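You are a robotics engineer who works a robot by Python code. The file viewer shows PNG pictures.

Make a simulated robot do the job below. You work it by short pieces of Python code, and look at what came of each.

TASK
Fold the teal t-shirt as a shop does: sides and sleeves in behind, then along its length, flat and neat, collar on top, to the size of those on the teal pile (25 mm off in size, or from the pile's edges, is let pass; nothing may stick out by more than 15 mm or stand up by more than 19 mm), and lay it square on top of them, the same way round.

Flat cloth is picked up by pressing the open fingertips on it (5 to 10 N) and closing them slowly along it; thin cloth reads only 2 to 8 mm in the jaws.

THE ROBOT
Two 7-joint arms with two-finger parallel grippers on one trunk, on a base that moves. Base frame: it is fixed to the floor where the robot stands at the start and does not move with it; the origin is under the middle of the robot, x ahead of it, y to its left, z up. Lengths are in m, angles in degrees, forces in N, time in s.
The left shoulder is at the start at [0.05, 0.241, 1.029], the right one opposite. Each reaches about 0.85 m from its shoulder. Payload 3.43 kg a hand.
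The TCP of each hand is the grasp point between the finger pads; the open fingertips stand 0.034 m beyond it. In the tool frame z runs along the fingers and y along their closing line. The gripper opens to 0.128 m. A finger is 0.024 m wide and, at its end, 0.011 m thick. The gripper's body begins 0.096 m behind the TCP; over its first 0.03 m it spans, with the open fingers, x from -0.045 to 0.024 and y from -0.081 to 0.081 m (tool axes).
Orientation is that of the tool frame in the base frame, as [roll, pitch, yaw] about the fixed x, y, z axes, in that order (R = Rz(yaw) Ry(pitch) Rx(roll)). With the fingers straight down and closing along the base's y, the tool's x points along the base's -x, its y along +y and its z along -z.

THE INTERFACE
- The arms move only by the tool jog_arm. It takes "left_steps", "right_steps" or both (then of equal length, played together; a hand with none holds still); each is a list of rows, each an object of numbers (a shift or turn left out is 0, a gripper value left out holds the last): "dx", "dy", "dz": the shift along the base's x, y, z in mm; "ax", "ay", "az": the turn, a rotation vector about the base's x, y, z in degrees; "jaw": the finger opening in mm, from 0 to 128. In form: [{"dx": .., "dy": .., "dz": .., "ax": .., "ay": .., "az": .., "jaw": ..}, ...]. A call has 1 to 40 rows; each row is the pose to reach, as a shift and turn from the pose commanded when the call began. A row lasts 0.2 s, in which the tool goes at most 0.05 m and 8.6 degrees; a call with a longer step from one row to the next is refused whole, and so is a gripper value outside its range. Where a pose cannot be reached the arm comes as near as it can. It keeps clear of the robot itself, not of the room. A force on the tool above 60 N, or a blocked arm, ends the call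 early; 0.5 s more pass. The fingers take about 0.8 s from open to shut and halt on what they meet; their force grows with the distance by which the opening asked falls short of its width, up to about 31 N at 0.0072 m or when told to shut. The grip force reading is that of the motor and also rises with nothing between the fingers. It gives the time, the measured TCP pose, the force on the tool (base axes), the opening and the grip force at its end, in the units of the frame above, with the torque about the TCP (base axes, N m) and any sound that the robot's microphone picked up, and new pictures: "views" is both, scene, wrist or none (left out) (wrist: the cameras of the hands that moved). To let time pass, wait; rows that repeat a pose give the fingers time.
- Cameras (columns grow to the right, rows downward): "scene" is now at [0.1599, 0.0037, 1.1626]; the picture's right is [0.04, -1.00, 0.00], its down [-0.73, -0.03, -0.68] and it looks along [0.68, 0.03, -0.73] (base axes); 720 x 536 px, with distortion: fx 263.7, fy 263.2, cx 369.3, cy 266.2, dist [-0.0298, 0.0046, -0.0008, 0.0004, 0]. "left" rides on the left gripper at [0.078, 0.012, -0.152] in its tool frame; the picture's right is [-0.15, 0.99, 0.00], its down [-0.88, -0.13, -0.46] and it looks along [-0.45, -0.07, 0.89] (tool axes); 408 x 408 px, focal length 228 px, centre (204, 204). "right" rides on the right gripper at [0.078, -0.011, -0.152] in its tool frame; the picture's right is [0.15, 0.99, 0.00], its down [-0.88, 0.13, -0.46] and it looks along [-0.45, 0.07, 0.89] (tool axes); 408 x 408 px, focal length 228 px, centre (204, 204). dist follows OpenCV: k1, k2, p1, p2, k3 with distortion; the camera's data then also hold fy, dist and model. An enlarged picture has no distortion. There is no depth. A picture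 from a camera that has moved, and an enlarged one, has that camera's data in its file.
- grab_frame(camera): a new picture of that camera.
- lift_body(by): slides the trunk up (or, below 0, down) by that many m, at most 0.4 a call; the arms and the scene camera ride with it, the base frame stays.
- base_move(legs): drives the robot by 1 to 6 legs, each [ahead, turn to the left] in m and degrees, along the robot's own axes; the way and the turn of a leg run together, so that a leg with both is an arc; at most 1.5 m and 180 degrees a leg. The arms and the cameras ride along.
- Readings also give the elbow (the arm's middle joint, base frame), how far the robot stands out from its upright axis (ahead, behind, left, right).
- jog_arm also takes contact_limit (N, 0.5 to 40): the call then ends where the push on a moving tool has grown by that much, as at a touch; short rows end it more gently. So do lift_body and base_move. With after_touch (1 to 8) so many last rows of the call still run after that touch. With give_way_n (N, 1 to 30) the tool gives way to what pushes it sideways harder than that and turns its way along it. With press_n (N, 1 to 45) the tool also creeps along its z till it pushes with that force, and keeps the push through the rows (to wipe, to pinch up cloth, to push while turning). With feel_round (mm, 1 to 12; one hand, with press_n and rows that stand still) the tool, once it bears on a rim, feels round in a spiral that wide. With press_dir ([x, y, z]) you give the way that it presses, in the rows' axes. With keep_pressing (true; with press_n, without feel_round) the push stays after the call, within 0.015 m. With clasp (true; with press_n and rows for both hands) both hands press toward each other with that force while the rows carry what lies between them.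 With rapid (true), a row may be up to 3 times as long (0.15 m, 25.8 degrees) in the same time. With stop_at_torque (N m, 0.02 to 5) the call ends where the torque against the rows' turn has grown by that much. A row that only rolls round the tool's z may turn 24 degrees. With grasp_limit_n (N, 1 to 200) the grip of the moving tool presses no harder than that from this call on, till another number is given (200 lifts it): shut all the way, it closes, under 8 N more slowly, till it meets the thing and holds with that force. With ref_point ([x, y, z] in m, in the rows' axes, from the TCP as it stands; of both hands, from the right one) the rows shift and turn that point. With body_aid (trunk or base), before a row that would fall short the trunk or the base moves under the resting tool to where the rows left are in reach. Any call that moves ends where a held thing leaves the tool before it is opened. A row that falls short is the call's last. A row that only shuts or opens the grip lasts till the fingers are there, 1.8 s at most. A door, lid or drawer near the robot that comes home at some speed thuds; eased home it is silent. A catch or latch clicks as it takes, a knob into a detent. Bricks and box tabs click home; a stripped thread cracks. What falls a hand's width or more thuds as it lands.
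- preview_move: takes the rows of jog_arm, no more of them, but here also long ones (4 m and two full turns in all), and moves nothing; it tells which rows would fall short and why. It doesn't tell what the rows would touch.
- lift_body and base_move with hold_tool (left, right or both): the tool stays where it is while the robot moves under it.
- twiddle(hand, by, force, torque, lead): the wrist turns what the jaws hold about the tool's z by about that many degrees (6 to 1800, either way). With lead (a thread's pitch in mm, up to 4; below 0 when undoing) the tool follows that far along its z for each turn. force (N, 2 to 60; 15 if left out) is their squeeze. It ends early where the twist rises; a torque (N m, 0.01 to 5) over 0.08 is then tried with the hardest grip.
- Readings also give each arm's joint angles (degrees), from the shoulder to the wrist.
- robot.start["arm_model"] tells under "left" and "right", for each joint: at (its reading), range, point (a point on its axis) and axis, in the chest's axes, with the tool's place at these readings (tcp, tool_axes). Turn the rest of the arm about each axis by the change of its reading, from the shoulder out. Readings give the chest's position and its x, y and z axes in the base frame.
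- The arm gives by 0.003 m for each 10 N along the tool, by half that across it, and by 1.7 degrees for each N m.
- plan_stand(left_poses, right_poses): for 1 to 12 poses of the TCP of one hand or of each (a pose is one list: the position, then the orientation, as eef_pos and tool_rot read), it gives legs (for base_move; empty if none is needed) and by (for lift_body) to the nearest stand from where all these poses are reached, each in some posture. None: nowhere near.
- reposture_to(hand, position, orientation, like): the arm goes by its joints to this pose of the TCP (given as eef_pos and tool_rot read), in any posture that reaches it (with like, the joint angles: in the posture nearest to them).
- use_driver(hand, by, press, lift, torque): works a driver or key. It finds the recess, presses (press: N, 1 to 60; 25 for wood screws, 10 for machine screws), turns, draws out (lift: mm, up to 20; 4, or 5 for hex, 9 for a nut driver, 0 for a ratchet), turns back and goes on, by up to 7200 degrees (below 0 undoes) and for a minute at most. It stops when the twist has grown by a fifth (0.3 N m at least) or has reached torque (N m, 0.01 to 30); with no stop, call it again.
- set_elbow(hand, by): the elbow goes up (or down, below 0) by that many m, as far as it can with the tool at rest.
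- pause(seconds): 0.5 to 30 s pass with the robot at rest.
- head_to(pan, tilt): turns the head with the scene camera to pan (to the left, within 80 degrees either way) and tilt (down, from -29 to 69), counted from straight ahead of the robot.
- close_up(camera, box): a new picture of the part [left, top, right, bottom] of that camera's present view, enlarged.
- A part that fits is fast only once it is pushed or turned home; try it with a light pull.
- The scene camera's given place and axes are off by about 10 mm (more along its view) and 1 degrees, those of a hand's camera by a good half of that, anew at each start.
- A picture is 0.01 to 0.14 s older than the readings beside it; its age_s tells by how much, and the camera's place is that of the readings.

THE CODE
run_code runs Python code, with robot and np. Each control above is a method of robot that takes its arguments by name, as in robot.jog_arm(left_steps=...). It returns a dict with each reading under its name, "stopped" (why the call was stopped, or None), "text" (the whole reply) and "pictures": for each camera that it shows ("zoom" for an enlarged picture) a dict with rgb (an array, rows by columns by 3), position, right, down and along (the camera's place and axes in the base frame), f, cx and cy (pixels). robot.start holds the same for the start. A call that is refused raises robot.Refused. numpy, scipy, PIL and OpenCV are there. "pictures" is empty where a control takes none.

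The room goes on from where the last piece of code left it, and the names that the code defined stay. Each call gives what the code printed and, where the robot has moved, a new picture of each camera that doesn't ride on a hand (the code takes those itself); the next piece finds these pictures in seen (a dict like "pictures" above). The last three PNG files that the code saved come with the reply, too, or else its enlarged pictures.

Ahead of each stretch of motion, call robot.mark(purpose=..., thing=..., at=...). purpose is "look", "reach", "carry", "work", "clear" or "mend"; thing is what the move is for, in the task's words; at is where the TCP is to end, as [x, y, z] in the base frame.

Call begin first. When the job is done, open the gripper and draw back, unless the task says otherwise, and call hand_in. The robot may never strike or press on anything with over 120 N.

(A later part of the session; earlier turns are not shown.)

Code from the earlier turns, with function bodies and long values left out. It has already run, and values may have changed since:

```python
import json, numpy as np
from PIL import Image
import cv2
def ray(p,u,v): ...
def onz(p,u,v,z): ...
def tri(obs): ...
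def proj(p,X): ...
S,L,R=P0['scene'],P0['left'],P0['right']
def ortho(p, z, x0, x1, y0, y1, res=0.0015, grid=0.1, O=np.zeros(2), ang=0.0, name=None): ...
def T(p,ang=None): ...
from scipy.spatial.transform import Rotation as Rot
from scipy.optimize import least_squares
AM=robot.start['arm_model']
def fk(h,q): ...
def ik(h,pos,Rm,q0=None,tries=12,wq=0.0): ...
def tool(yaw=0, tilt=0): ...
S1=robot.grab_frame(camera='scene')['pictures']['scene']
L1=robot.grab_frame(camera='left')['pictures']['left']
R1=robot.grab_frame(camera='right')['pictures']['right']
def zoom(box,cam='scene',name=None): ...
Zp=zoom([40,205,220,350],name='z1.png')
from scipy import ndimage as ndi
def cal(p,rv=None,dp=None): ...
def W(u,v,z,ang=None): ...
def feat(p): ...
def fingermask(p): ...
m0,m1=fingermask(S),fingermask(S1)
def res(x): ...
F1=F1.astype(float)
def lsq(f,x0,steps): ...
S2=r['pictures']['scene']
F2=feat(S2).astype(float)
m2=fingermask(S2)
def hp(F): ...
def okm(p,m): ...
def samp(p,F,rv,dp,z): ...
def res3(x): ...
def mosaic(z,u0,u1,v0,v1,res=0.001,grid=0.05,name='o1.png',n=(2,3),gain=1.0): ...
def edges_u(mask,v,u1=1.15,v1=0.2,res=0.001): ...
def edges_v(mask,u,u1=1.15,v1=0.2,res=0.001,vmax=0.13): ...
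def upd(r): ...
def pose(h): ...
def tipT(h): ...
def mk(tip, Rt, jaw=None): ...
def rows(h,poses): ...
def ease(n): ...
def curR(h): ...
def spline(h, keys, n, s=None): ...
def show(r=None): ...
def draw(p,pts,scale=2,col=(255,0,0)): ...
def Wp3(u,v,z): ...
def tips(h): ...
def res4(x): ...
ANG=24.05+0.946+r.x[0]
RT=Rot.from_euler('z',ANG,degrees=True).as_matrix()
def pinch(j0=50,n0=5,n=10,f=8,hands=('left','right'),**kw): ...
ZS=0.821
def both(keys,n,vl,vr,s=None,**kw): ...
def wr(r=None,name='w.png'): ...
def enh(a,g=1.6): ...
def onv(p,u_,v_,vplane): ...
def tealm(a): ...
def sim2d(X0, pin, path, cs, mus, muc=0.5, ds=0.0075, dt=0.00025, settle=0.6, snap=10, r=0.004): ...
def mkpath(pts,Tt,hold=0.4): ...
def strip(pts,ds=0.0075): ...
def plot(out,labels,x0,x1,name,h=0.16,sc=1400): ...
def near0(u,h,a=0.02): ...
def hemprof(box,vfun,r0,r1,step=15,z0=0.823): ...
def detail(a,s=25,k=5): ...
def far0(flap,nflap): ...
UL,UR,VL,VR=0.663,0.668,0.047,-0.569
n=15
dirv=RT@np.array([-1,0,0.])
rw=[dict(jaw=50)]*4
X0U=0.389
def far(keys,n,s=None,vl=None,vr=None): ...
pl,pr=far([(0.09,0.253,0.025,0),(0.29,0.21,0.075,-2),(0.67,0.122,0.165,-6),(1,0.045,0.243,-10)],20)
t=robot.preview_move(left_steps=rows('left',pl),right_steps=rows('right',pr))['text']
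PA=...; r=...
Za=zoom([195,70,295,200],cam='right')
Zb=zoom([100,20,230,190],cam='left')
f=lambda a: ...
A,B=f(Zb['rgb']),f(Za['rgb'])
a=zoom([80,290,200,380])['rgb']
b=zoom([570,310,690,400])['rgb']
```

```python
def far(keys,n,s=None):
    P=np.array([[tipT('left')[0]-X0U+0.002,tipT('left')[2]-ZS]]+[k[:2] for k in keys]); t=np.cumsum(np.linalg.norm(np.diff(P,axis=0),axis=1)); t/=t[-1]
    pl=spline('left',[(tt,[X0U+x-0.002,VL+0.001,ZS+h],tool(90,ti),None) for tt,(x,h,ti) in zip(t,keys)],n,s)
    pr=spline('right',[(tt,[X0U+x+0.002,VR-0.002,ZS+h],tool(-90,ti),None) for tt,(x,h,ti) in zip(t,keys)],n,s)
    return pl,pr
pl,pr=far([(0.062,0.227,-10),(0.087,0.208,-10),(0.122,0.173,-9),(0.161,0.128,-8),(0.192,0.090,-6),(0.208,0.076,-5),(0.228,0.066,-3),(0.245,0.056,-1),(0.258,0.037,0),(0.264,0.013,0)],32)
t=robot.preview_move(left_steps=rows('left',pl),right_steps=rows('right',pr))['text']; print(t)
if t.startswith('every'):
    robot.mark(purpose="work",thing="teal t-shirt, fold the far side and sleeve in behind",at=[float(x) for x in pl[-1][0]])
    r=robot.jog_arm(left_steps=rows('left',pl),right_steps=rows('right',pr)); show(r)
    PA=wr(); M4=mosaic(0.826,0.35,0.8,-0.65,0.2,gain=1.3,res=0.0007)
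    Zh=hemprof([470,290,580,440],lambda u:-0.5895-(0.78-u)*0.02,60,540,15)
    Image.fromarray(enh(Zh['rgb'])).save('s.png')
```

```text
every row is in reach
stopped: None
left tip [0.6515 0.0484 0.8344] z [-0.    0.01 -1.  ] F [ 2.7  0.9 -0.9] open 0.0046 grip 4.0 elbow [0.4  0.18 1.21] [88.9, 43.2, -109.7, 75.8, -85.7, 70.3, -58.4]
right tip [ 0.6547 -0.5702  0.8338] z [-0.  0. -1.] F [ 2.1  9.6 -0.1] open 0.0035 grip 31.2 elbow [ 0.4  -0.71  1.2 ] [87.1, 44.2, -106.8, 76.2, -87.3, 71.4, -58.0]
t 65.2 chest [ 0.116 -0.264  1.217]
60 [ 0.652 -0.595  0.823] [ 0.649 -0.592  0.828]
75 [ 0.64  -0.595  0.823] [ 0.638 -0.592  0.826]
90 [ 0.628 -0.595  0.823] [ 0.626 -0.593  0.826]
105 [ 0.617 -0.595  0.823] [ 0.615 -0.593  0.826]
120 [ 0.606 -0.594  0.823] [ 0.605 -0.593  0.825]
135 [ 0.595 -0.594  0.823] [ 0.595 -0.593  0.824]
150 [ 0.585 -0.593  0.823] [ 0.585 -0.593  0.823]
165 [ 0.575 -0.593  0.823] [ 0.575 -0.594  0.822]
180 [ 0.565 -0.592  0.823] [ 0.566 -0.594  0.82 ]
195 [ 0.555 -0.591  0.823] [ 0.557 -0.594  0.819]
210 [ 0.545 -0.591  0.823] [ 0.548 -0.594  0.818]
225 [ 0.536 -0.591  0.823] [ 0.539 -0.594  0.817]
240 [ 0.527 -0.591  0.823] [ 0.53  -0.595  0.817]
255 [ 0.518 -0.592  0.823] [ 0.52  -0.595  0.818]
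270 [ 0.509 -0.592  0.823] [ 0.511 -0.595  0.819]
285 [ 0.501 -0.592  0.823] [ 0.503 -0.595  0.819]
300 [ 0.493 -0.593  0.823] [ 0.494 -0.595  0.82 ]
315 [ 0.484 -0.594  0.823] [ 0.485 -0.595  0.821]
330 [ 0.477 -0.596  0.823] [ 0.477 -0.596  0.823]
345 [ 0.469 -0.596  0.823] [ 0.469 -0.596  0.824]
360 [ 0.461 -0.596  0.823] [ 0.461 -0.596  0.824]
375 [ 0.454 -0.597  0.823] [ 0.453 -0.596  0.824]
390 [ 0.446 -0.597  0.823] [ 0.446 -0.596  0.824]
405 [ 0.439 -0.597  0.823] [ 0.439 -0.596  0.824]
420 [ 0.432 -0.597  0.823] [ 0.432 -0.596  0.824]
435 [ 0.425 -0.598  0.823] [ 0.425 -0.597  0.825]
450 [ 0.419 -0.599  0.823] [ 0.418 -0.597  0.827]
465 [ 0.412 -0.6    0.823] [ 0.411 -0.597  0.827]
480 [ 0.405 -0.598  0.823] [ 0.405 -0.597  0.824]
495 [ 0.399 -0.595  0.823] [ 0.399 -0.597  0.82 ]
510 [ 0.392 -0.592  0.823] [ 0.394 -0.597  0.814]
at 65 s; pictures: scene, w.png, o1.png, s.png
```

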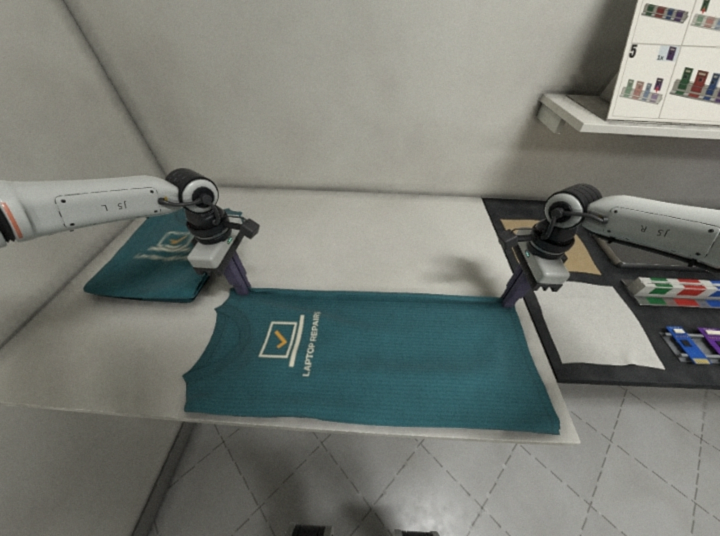

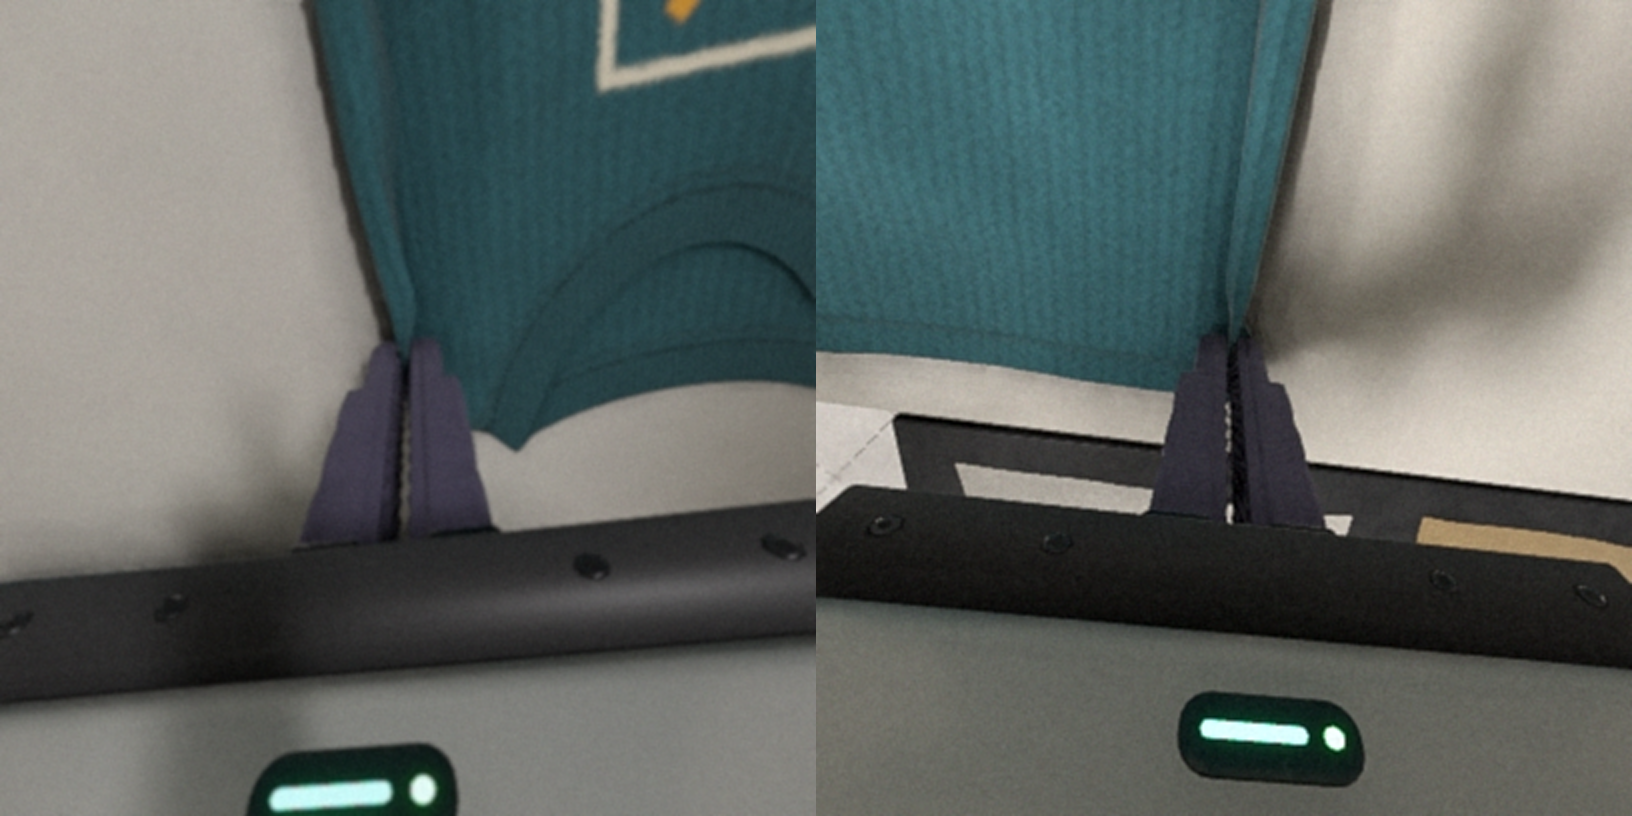

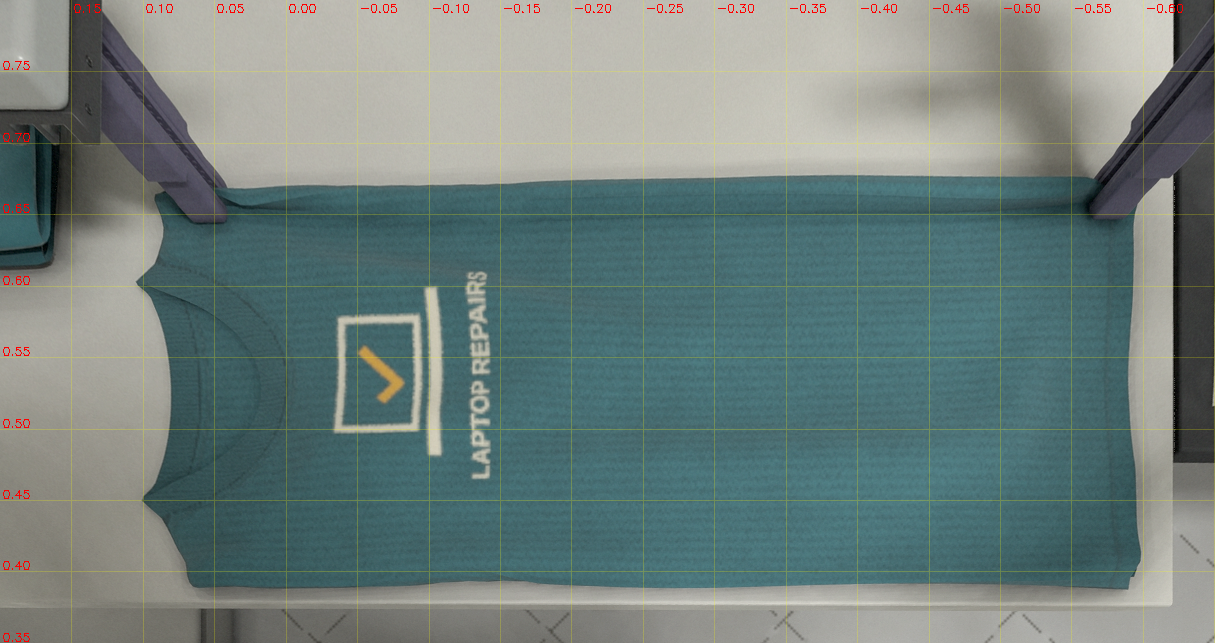

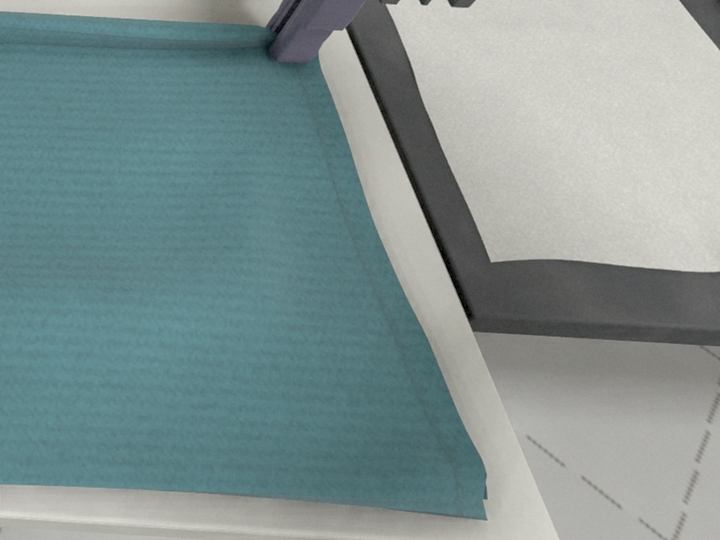

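```python
robot.mark(purpose="clear",thing="teal t-shirt, far fold",at=[float(x) for x in mk([0.60,-0.04,ZS+0.085],tool(105))[0]])
show(robot.jog_arm(left_steps=[dict(jaw=16)],right_steps=[dict(jaw=16)]))
pl=spline('left',[(0.3,[0.658,VL,ZS+0.038],tool(90),26),(0.55,[0.66,VL-0.01,ZS+0.075],tool(92),38),(1,[0.60,-0.04,ZS+0.10],tool(110),50)],9)
pr=spline('right',[(0.3,[0.662,VR,ZS+0.038],tool(-90),26),(0.55,[0.665,VR+0.01,ZS+0.075],tool(-88),38),(1,[0.665,-0.47,ZS+0.10],tool(-70),50)],9)
r=robot.jog_arm(left_steps=rows('left',pl),right_steps=rows('right',pr)); show(r)
M5=mosaic(0.828,0.35,0.8,-0.65,0.2,gain=1.3,res=0.0007)
Zp2=zoom([75,195,255,315],name='z1.png')
```

```text
stopped: None
left tip [0.6513 0.0485 0.8341] z [-0.    0.01 -1.  ] F [ 3.   1.  -1.1] open 0.0157 grip 0.0 elbow [0.4  0.18 1.21] [88.9, 43.2, -109.7, 75.9, -85.8, 70.3, -58.4]
right tip [ 0.6547 -0.5705  0.8341] z [-0.  0. -1.] F [ 2.3  8.9 -0.3] open 0.0143 grip 0.1 elbow [ 0.4  -0.71  1.2 ] [87.1, 44.3, -106.8, 76.2, -87.3, 71.4, -58.0]
t 66.3 chest [ 0.116 -0.264  1.217]
stopped: None
left tip [ 0.5996 -0.0401  0.9208] z [ 0.  0. -1.] F [ 1.8 -0.7 -1.7] open 0.0497 grip 0.0 elbow [0.4  0.18 1.25] [99.4, 43.1, -107.9, 96.8, -84.7, 77.7, -18.4]
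right tip [ 0.6652 -0.4702  0.9206] z [ 0.   -0.01 -1.  ] F [1.1 7.1 1.3] open 0.0504 grip 0.0 elbow [ 0.44 -0.66  1.24] [94.8, 34.0, -103.1, 78.5, -84.4, 80.8, -65.8]
t 68.7 chest [ 0.116 -0.264  1.219]
at 69 s; pictures: scene, o1.png, z1.png
```

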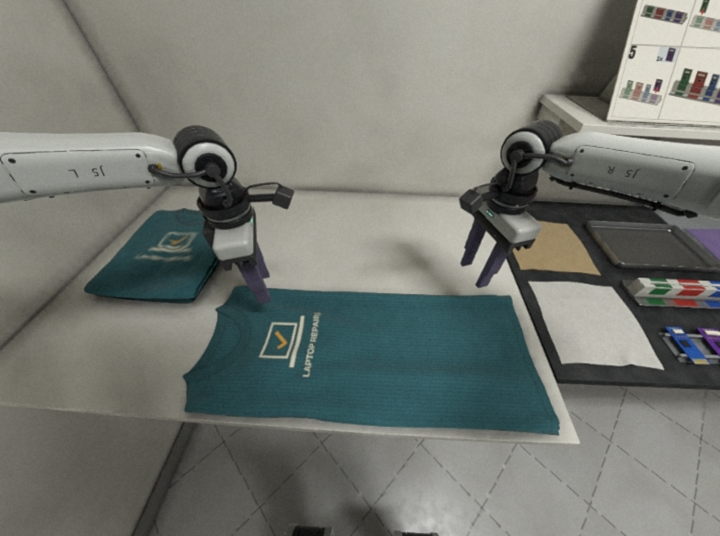

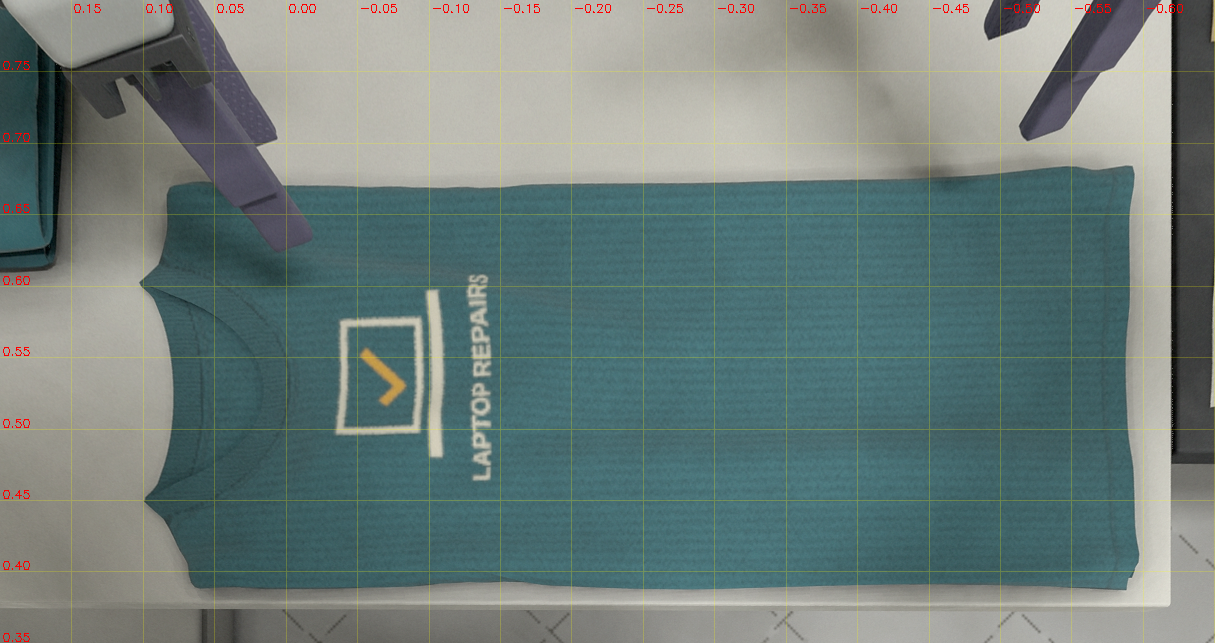

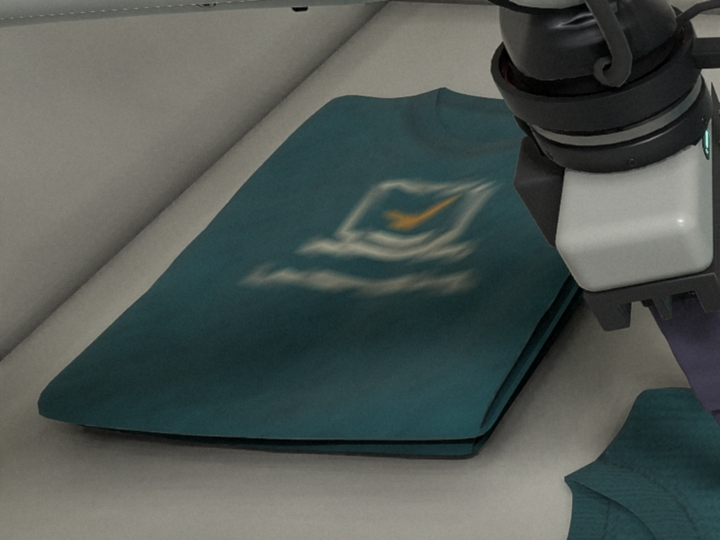

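```python
uu,vv=np.meshgrid(np.arange(0.39,1.09,0.003),np.arange(-0.61,0.12,0.003))
Wq=W(uu,vv,0.822)
a=proj(cal(S1),Wq).round().astype(int); b=proj(cal(S2),Wq).round().astype(int); okk=~m1[a[...,1],a[...,0]]&~m2[b[...,1],b[...,0]]
def moved(p,x):
    q=dict(cal(p)); Rz=Rot.from_euler('z',x[2],degrees=True).as_matrix()
    for k in('right','down','along'): q[k]=Rz@q[k]
    q['position']=q['position']+np.array([x[0],x[1],0]); return q
def rr(x):
    a=proj(moved(S1,x),Wq); b=proj(cal(S2),Wq)
    d=(ndi.map_coordinates(F1,[a[...,1],a[...,0]],order=1)-ndi.map_coordinates(F2,[b[...,1],b[...,0]],order=1))*okk
    return (d-ndi.gaussian_filter(d,8))[okk]
r=lsq(rr,[0,0,0],[.0005,.0005,.05]); MV=r.x; print(MV,np.std(r.fun))
A=moved(Zp,MV); B=cal(Zp2)
for nm,pa,pb in[('collar tip L',(343,106),(444,88)),('shoulder L',(222,142),(335,97)),('near R',(620,353),(485,435)),('near L',(80,498),(40,412)),('check',(405,226),(408,227)),('bottom nearR',(610,381),(474,455))]:
    X,e=tri([(A,*pa),(B,*pb)]); print(nm,T(X).round(4),e)
for nm,pa in[('collar tip R',(549,61)),('shoulder R',(622,58)),('neck mid',(450,93)),('fold mid',(380,428))]:
    print(nm,[T(onz(A,*pa,z)).round(3) for z in(0.845,0.855)])
ims=[ortho(p,0.851,0.55,1.02,0.1,0.55,res=0.0006,grid=0.05,ang=ANG) for p in(A,B)]
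Image.fromarray(enh(np.hstack(ims),1.4)).save('o2.png')
```

```text
[-1.16322710e-03 -1.67018406e-05  5.07029358e-02] 0.029496795922435363
collar tip L [0.967  0.3671 0.8359] [0.0, 0.0]
shoulder L [0.9302 0.4297 0.8496] [0.0002, 0.0002]
near R [0.6229 0.1564 0.838 ] [0.0005, 0.0005]
near L [0.6176 0.4207 0.8479] [0.0015, 0.0015]
check [0.7923 0.296  0.8426] [0.0003, 0.0003]
bottom nearR [0.6198 0.1707 0.819 ] [0.0001, 0.0001]
collar tip R [array([0.957, 0.215, 0.845]), array([0.941, 0.209, 0.855])]
shoulder R [array([0.94 , 0.159, 0.845]), array([0.924, 0.154, 0.855])]
neck mid [array([0.94 , 0.284, 0.845]), array([0.924, 0.277, 0.855])]
fold mid [array([0.611, 0.282, 0.845]), array([0.602, 0.275, 0.855])]
at 69 s; pictures: o2.png
```

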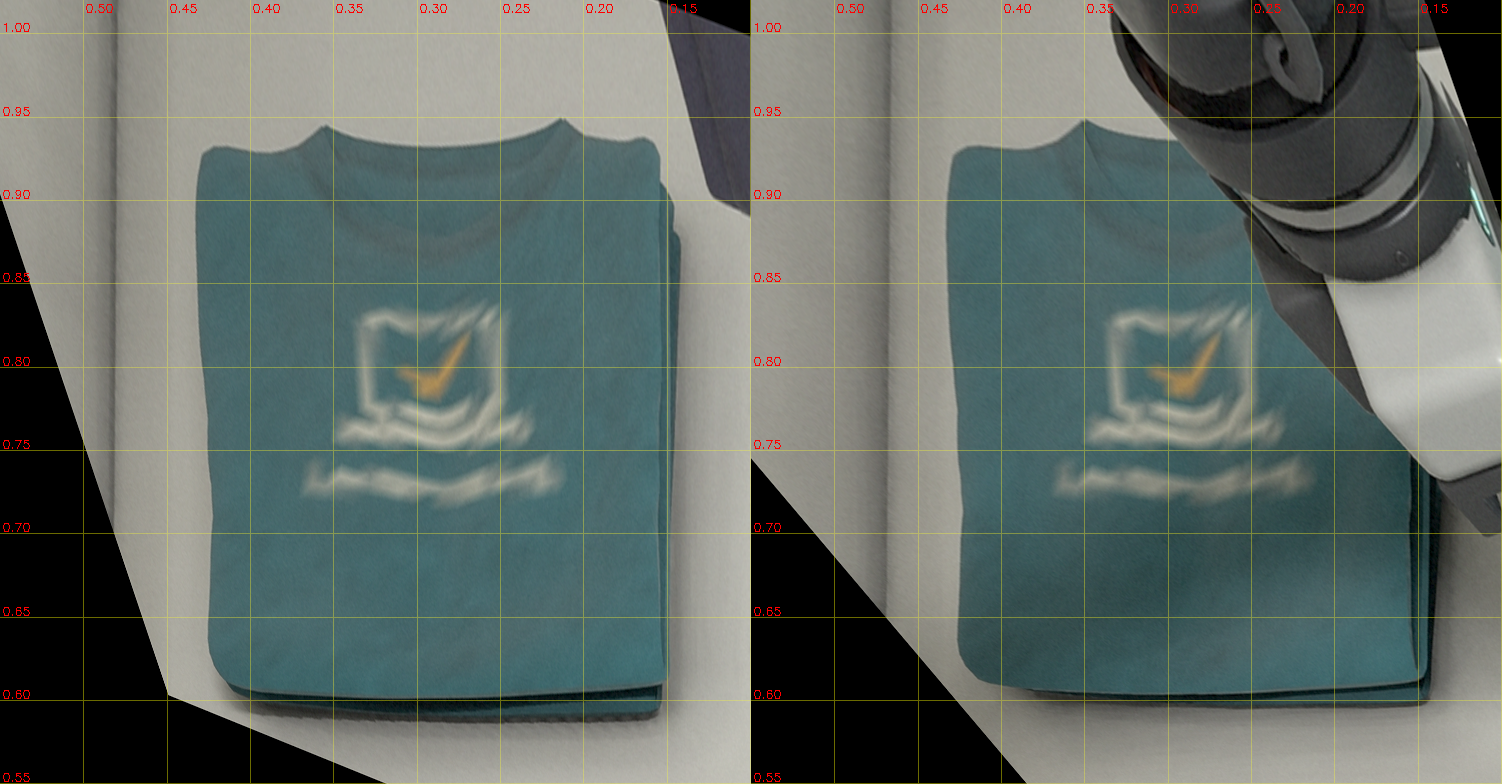

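```python
def camfrom(h,tip,Rt):
    p,Rb,_=mk(tip,Rt); s_=1 if h=='left' else -1
    return dict(position=p+Rb@np.array([0.078,0.0115*s_,-0.152]),right=Rb@np.array([-0.147*s_,0.989,0]),down=Rb@np.array([-0.881,-0.129*s_,-0.455]),along=Rb@np.array([-0.45,-0.068*s_,0.89]),f=228.1,cx=204,cy=204)
c=camfrom('right',[0.4348,-0.5718,1.0605],tool(-90,-10.3))
for nm,uv in[('ladder',(54.5,80)),('ladder',(73.5,125)),('ladder',(19.5,90)),('ladder',(41,132)),('bin',(45,222)),('foot',(170,70)),('edge',(0,0)),('edge',(60,0))]: print(nm,T(onz(c,*uv,0)).round(2))
print('wall',[T(onz(cal(Zp2),*uv,0.819)).round(3) for uv in[(3,357),(200,178),(385,5)]])
def ikel(h,pos,Rm,el,q0,w=30):
    m=AM[h]; lo=np.array(m['range'])[:,0]+3; hi=np.array(m['range'])[:,1]-3
    def f(q):
        p,R2,pts=fk(h,q); return np.r_[(p-pos)*1000,np.degrees(Rot.from_matrix(R2@Rm.T).as_rotvec())*3,(pts[3]-el)*w]
    r=least_squares(f,np.clip(q0,lo+.1,hi-.1),bounds=(lo,hi),max_nfev=80); return np.linalg.norm(r.fun[:6]),r.x
ZP=0.847
PATH=[(0.99,0.335,70),(0.92,0.30,65),(0.78,0.17,45),(0.67,0.06,28),(0.633,0.015,20)]
def chk(u0,v0,hd,path=PATH,zc=1.219):
    Rz=Rot.from_euler('z',hd,degrees=True).as_matrix(); O=np.array([u0,v0,zc])
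    for h,v,yw,sg in(('left',0.412,90,1),('right',0.176,-90,-1)):
        q=np.array([60,20,-40,70,-40,60,0.]); s_=''
        for u,hh,ti in path:
            Rt=tool(yw,ti); p=np.array([u,v,ZP+hh])-0.034*Rt[:,2]
            el=np.array([0.25,0.27,-0.3]) if h=='left' else np.array([0.3,-0.35,-0.05])
            e,q=ikel(h,Rz.T@(p-O),Rz.T@Rt,el,q); E=Rz@fk(h,q)[2][3]+O
            s_+=f'\n   e{e:.0f} el{E.round(2)} q{q.round(0)}'
        print((u0,v0,hd),h,s_)
chk(0.19,0.06,5); chk(0.19,0.12,0)
```

```text
ladder [-0.59 -0.58  0.  ]
ladder [-0.51 -0.8   0.  ]
ladder [-0.82 -0.66  0.  ]
ladder [-0.73 -0.88  0.  ]
bin [-0.83 -1.55  0.  ]
foot [ 0.05 -0.44  0.  ]
edge [-0.83 -0.26  0.  ]
edge [-0.51 -0.23  0.  ]
wall [array([0.677, 0.517, 0.819]), array([0.86 , 0.513, 0.819]), array([1.116, 0.513, 0.819])]
(0.19, 0.06, 5) left 
   e0 el[0.49 0.39 1.1 ] q[  63.   13.   -7.   67. -161.   59.  -93.]
   e0 el[0.46 0.4  1.05] q[  52.   15.   -4.   87. -161.   73.  -90.]
   e0 el[0.39 0.4  0.98] q[  33.   15.    3.  109. -161.   98.  -91.]
   e0 el[0.32 0.4  0.94] q[  18.   15.    6.  118. -161.  109.  -92.]
   e0 el[0.3  0.4  0.93] q[  14.   16.    5.  117. -161.  111.  -92.]
(0.19, 0.06, 5) right 
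   e1 el[ 0.55 -0.05  1.23] q[  92.  -14.  -76.   35. -161.   61.  -23.]
   e0 el[ 0.56 -0.1   1.21] q[  87.   -6.  -76.   61. -161.   78.  -18.]
   e0 el[ 0.56 -0.12  1.18] q[  82.   -1.  -83.   84. -144.   94.   -5.]
   e0 el[ 0.56 -0.12  1.15] q[  78.   -1.  -91.   91. -130.   92.    7.]
   e0 el[ 0.56 -0.12  1.14] q[  76.   -1.  -95.   90. -123.   88.    8.]
(0.19, 0.12, 0) left 
   e0 el[0.5  0.47 1.09] q[  61.   21.  -19.   77. -161.   62.  -76.]
   e0 el[0.47 0.48 1.05] q[  50.   23.  -13.   95. -161.   75.  -75.]
   e0 el[0.4  0.47 0.98] q[  30.   20.   -3.  117. -161.  100.  -78.]
   e0 el[0.33 0.46 0.94] q[  14.   18.    1.  125. -161.  110.  -80.]
   e0 el[0.31 0.46 0.93] q[   9.   18.    1.  124. -161.  112.  -80.]
(0.19, 0.12, 0) right 
   e0 el[ 0.54 -0.05  1.22] q[  90.  -10.  -75.   44. -161.   60.  -26.]
   e0 el[ 0.55 -0.09  1.2 ] q[  86.   -2.  -75.   68. -160.   76.  -21.]
   e0 el[ 0.55 -0.12  1.18] q[  81.    3.  -83.   90. -143.   92.   -8.]
   e0 el[ 0.54 -0.12  1.15] q[  78.    4.  -92.   98. -130.   91.    4.]
   e0 el[ 0.54 -0.12  1.15] q[  77.    4.  -96.   97. -124.   87.    5.]
at 69 s; pictures: none, as the robot has not moved
```

```python
Image.fromarray(np.hstack([cv2.resize(enh(p['rgb'][:140],1.5),None,fx=2,fy=2,interpolation=cv2.INTER_CUBIC) for p in(L1,R1)])).save('w.png')
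for pl_,pr_ in[((65,70.5),(220.5,34)),((157,54),(300,49))]:
    print(tri([(L,*pl_),(R,*pr_)]))
def tool2(yaw,tilt,lean=0):
    # lean: turn about the closing axis, fingertips toward +v
    R_=tool(yaw,tilt); ax=np.array([np.cos(np.radians(tilt)),0,np.sin(np.radians(tilt))])
    return Rot.from_rotvec(ax*np.radians(lean)).as_matrix()@R_
print(tool2(90,0,20)[:,2],tool2(90,70,20)[:,2])
def chk(u0,v0,hd,path,zc=1.219,ell=(0.25,0.35,-0.3),elr=(0.3,-0.35,-0.0)):
    Rz=Rot.from_euler('z',hd,degrees=True).as_matrix(); O=np.array([u0,v0,zc])
    for h,v,yw,sg in(('left',0.412,90,1),('right',0.176,-90,-1)):
        q=np.array([80,20,-60,70,-110,60,-40.]); s_=''
        for u,hh,ti,ln in path:
            Rt=tool2(yw,ti,ln); p=np.array([u,v,ZP+hh])-0.034*Rt[:,2]
            e,q=ikel(h,Rz.T@(p-O),Rz.T@Rt,np.array(ell if h=='left' else elr),q); E=Rz@fk(h,q)[2][3]+O
            s_+=f'\n   e{e:.0f} el{E.round(2)} q{q.round(0)}'
        print((u0,v0,hd),h,s_)
P2=[(0.98,0.335,60,18),(0.92,0.30,55,16),(0.78,0.17,35,8),(0.67,0.06,15,2),(0.633,0.015,10,0)]
chk(0.20,-0.02,8,P2); chk(0.20,-0.06,10,P2)
```

```text
(array([ 0.13346818, -0.07916829,  0.8182234 ]), [0.0008, 0.0008])
(array([0.12714203, 0.07442016, 0.77581611]), [0.0012, 0.0012])
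[ 0.          0.34202014 -0.93969262] [ 0.88302222  0.34202014 -0.3213938 ]
(0.2, -0.02, 8) left 
   e0 el[0.49 0.36 1.17] q[  78.   20.  -38.   56. -161.   65.  -71.]
   e0 el[0.47 0.38 1.12] q[  67.   25.  -28.   75. -161.   78.  -74.]
   e0 el[0.41 0.37 1.02] q[  44.   22.   -4.   96. -161.  103.  -91.]
   e0 el[0.35 0.4  1.  ] q[  31.   30.   -4.   99. -147.  112.  -89.]
   e0 el[0.32 0.4  0.98] q[  25.   30.   -1.  100. -147.  112.  -91.]
(0.2, -0.02, 8) right 
   e0 el[ 0.57 -0.14  1.26] q[  96.  -10.  -80.   36. -133.   51.  -35.]
   e0 el[ 0.58 -0.17  1.25] q[  95.   -4.  -81.   56. -136.   64.  -22.]
   e0 el[ 0.58 -0.16  1.23] q[  91.   -6.  -88.   71. -124.   81.   -6.]
   e0 el[ 0.57 -0.13  1.2 ] q[  87.  -11.  -96.   68. -106.   82.   -1.]
   e0 el[ 0.56 -0.12  1.18] q[  83.  -14. -100.   67. -103.   80.    1.]
(0.2, -0.06, 10) left 
   e1 el[0.48 0.32 1.18] q[  80.   18.  -33.   47. -161.   60.  -78.]
   e0 el[0.46 0.35 1.13] q[  68.   23.  -24.   68. -161.   74.  -81.]
   e0 el[0.41 0.33 1.03] q[  46.   21.   -1.   90. -161.  100.  -98.]
   e0 el[0.36 0.35 1.  ] q[  34.   26.    1.   92. -154.  112. -100.]
   e0 el[0.33 0.35 0.98] q[  28.   27.    3.   93. -152.  112. -101.]
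(0.2, -0.06, 10) right 
   e1 el[ 0.55 -0.12  1.26] q[  98.  -19.  -80.   20. -130.   47.  -39.]
   e0 el[ 0.57 -0.16  1.25] q[  95.  -10.  -82.   47. -136.   62.  -23.]
   e0 el[ 0.57 -0.16  1.23] q[  91.  -11.  -88.   62. -124.   80.   -7.]
   e0 el[ 0.56 -0.13  1.2 ] q[  86.  -17.  -95.   58. -106.   81.   -3.]
   e0 el[ 0.55 -0.12  1.18] q[  83.  -20. -100.   56. -102.   80.   -2.]
at 69 s; pictures: w.png
```

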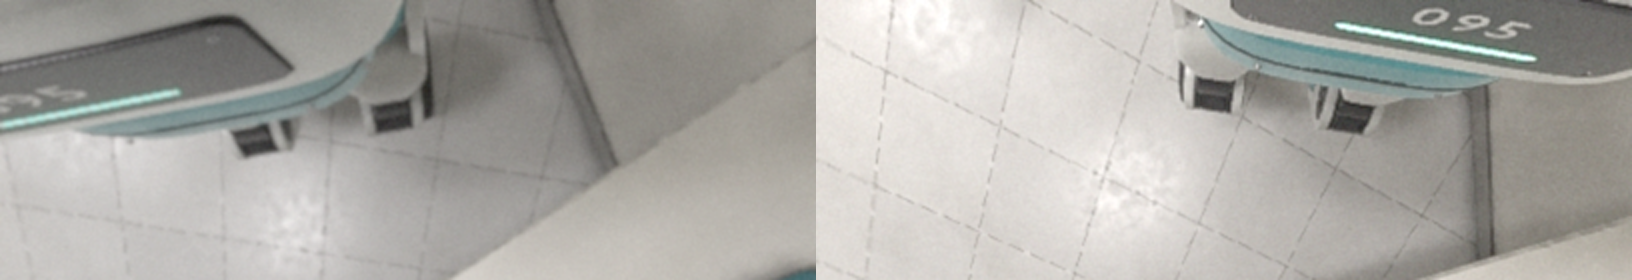

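```python
Zk=cal(zoom([225,165,305,225],name='s.png'))
p,Rm=pose('left')
for uv in[(293,192),(288,208),(281,185)]:
    for z in(1.10,1.115,1.13):
        X=onz(cal(robot.grab_frame(camera='scene')['pictures']['scene']),*uv,z); print(uv,z,(Rm.T@(X-p)).round(3))
HALF=0.118
def pair(u,v,z,phi,tl=0,tr=None,lean=0,half=None):
    half=HALF if half is None else half; tr=tl if tr is None else tr
    Rz=Rot.from_euler('z',phi,degrees=True).as_matrix(); d=Rz@np.array([0,half,0]); c=np.array([u,v,z])
    return (c+d,Rz@tool2(90,tl,lean)),(c-d,Rz@tool2(-90,tr,lean))
(lt,lR),(rt,rR)=pair(0.528,-0.251,0.856,91)
print(lt,rt)
pl=spline('left',[(0.55,[0.47,-0.15,0.91],tool(150),54),(1,lt,lR,54)],12)
pr=spline('right',[(0.55,[0.66,-0.35,0.91],tool(-30),54),(1,rt,rR,54)],12)
print(robot.preview_move(left_steps=rows('left',pl),right_steps=rows('right',pr))['text'])
```

```text
(293, 192) 1.1 [ 0.096 -0.041 -0.145]
(293, 192) 1.115 [ 0.096 -0.016 -0.16 ]
(293, 192) 1.13 [ 0.096  0.009 -0.175]
(288, 208) 1.1 [ 0.084  0.003 -0.145]
(288, 208) 1.115 [ 0.085  0.025 -0.16 ]
(288, 208) 1.13 [ 0.086  0.048 -0.175]
(281, 185) 1.1 [ 0.078 -0.069 -0.145]
(281, 185) 1.115 [ 0.08  -0.042 -0.16 ]
(281, 185) 1.13 [ 0.081 -0.015 -0.175]
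[ 0.41001797 -0.25305938  0.856     ] [ 0.64598203 -0.24894062  0.856     ]
every row is in reach
at 69 s; pictures: scene, s.png
```

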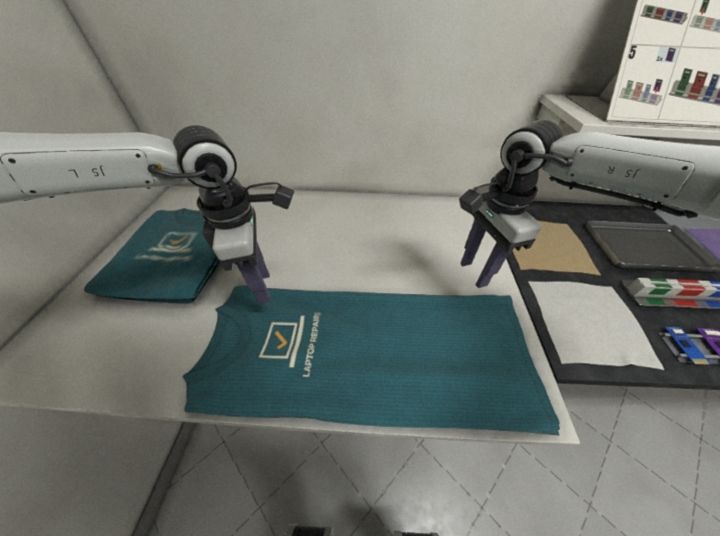

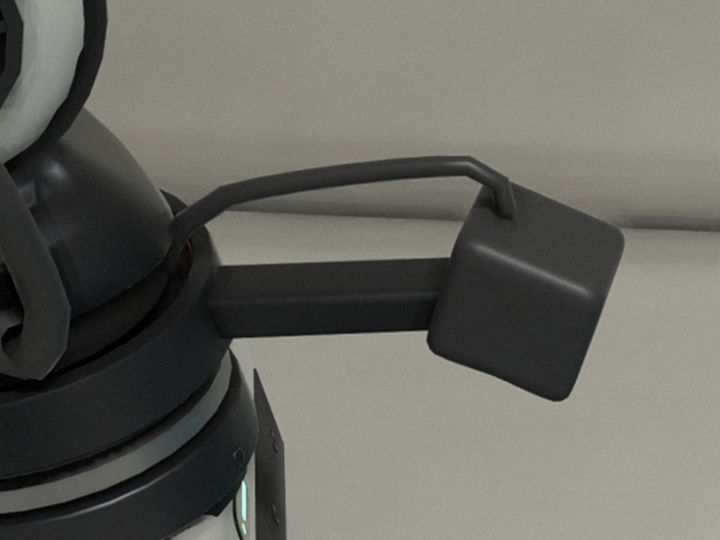

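```python
robot.mark(purpose="reach",thing="teal t-shirt, cross fold at both edges",at=[float(x) for x in pl[-1][0]])
r=robot.jog_arm(left_steps=rows('left',pl),right_steps=rows('right',pr)); show(r)
PA=wr()
a=ortho(PA['left'],0.828,0.35,0.72,-0.42,-0.08,res=0.0005,grid=0.05,ang=ANG)
b=ortho(PA['right'],0.828,0.35,0.72,-0.42,-0.08,res=0.0005,grid=0.05,ang=ANG)
Image.fromarray(enh(np.hstack([a,b]),1.3)).save('o2.png')
```

```text
stopped: None
left tip [ 0.4106 -0.2534  0.8563] z [ 0.   -0.01 -1.  ] F [ 1.9 -0.4 -0.9] open 0.0536 grip 0.0 elbow [0.47 0.03 1.22] [91.7, 12.2, -109.7, 118.2, -98.2, 71.9, 107.4]
right tip [ 0.6461 -0.2486  0.856 ] z [-0. -0. -1.] F [0.6 0.4 1.5] open 0.0546 grip 0.0 elbow [ 0.48 -0.49  1.19] [86.1, 1.0, -102.7, 59.1, -86.7, 77.1, -122.5]
t 71.6 chest [ 0.116 -0.264  1.218]
at 72 s; pictures: scene, w.png, o2.png
```

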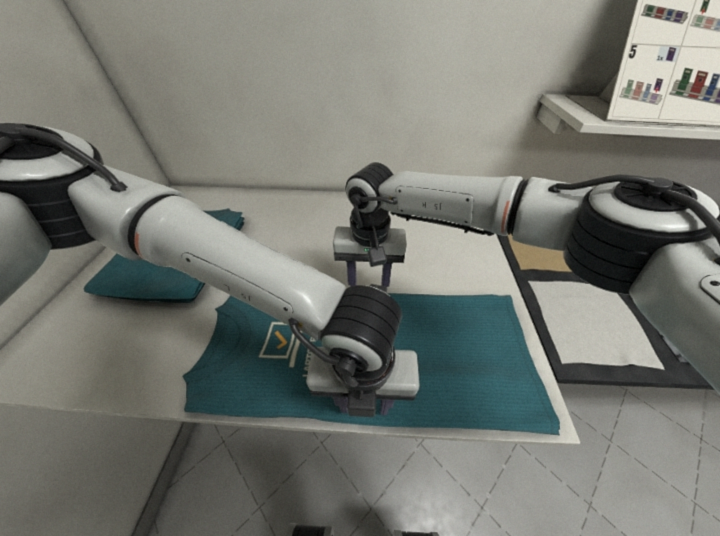

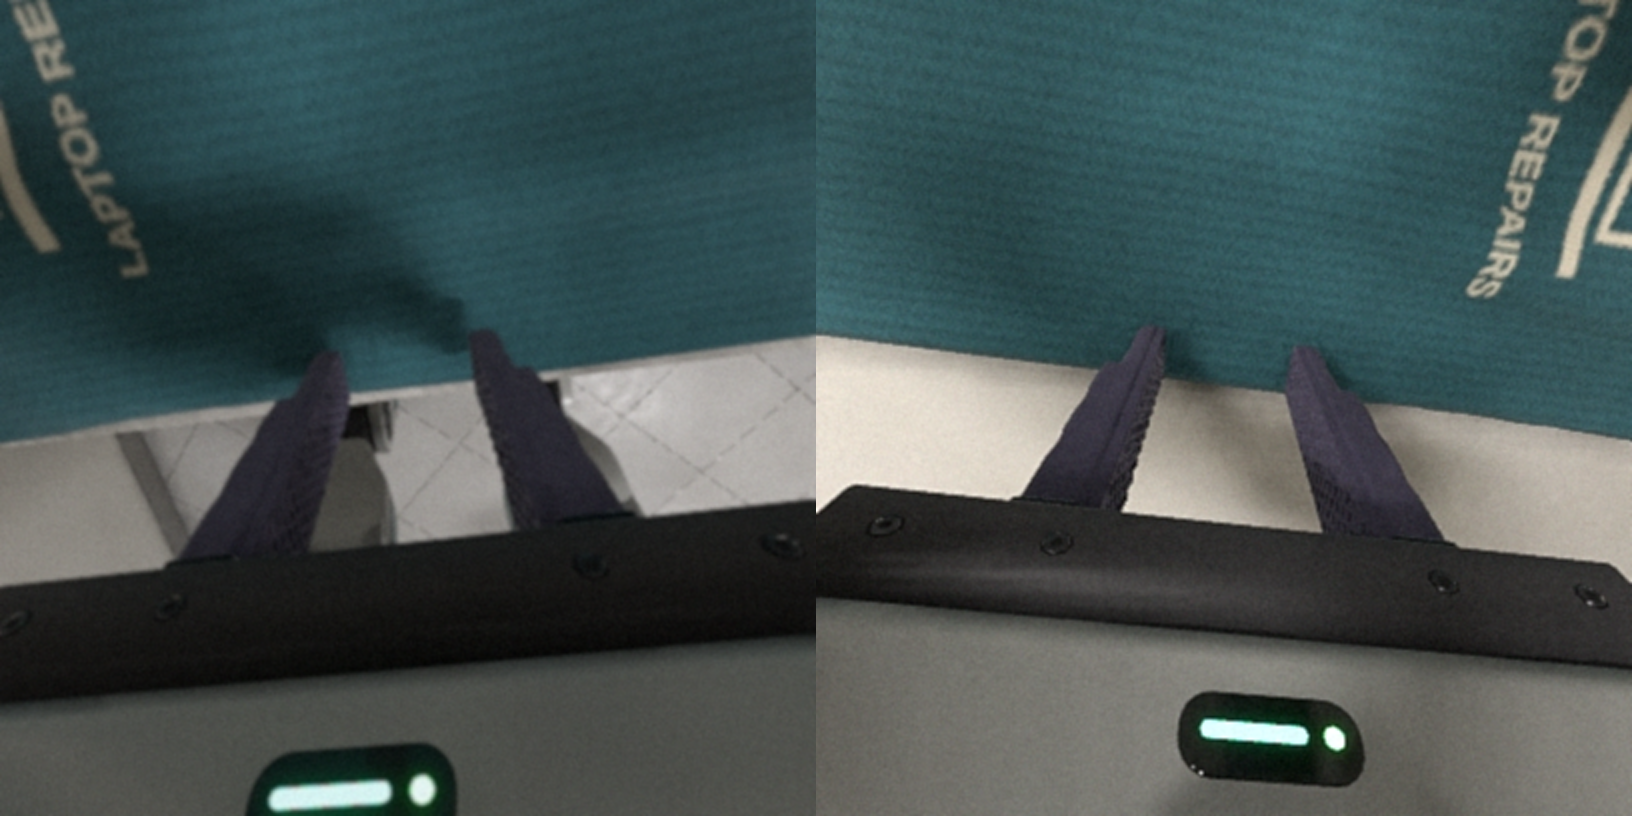

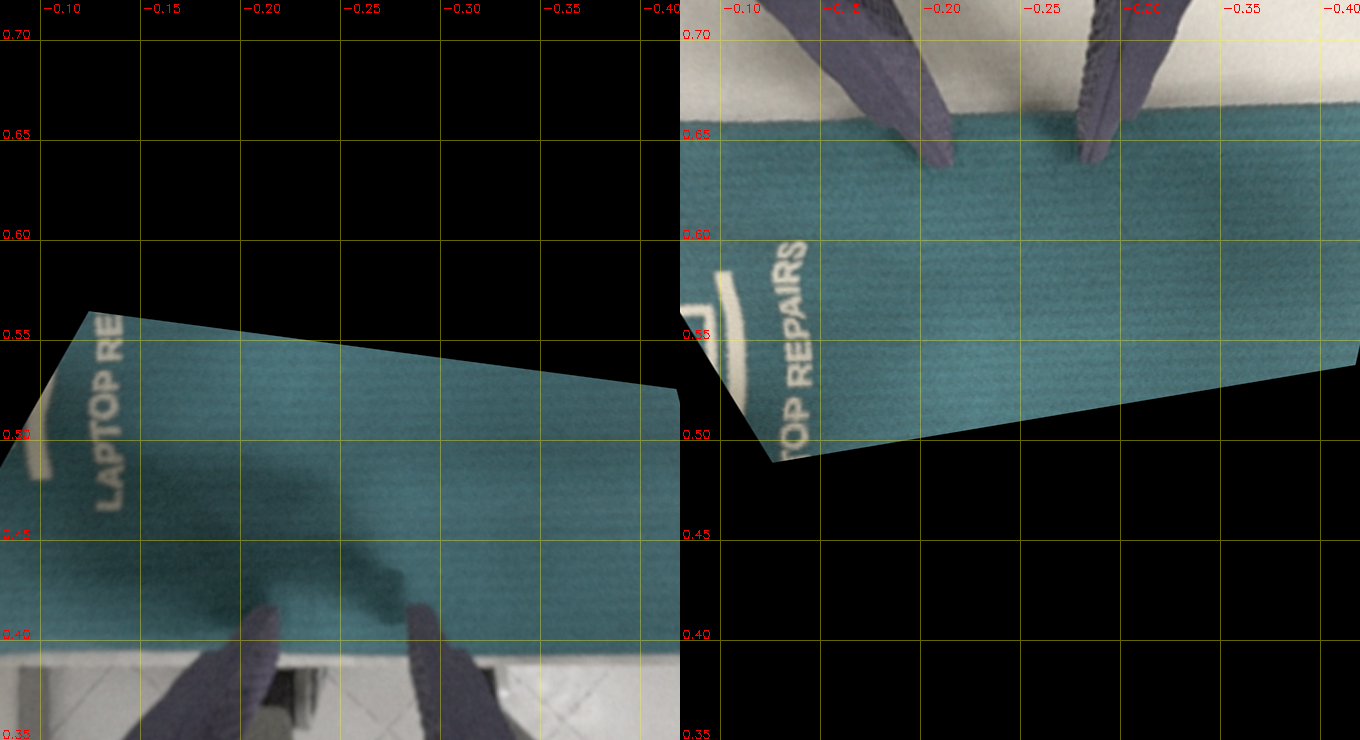

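```python
(lt,lR),(rt,rR)=pair(0.529,-0.251,0.831,91)
pl=spline('left',[(1,lt,lR,None)],3); pr=spline('right',[(1,rt,rR,None)],3)
robot.mark(purpose="reach",thing="teal t-shirt, cross fold at both edges",at=[float(x) for x in mk(lt-[0,0,0.008],lR)[0]])
show(robot.jog_arm(left_steps=rows('left',pl),right_steps=rows('right',pr)))
rw=[dict(jaw=54)]*4+[dict(jaw=float(j)) for j in(49,44,39,34,29,24,19,13,0)]
r=robot.jog_arm(left_steps=rw,right_steps=rw,press_n=8); show(r)
PA=wr()
Z=zoom([170,230,580,460],name='s.png')
```

```text
stopped: None
left tip [ 0.4112 -0.2527  0.8306] z [ 0.  0. -1.] F [ 3.1 -0.2  0.8] open 0.0536 grip 0.1 elbow [0.47 0.02 1.2 ] [88.9, 11.4, -112.2, 116.1, -101.4, 70.5, 107.5]
right tip [ 0.6463 -0.2498  0.8314] z [-0. -0. -1.] F [-0.8  1.4  0. ] open 0.0504 grip 0.1 elbow [ 0.48 -0.48  1.18] [83.6, 0.2, -103.7, 57.0, -87.8, 75.1, -123.3]
t 72.9 chest [ 0.116 -0.264  1.218]
stopped: None
left tip [ 0.4106 -0.2534  0.8241] z [ 0. -0. -1.] F [3.4 0.5 7.9] open 0.0077 grip 14.4 elbow [0.47 0.02 1.2 ] [87.9, 11.2, -112.7, 115.4, -102.2, 70.1, 107.1]
right tip [ 0.6472 -0.2497  0.824 ] z [ 0. -0. -1.] F [-1.7  1.   8. ] open 0.007 grip 14.9 elbow [ 0.47 -0.48  1.17] [82.7, -0.2, -103.9, 55.8, -88.2, 74.4, -124.0]
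t 82.3 chest [ 0.115 -0.264  1.218]
at 83 s; pictures: scene, w.png, s.png
```

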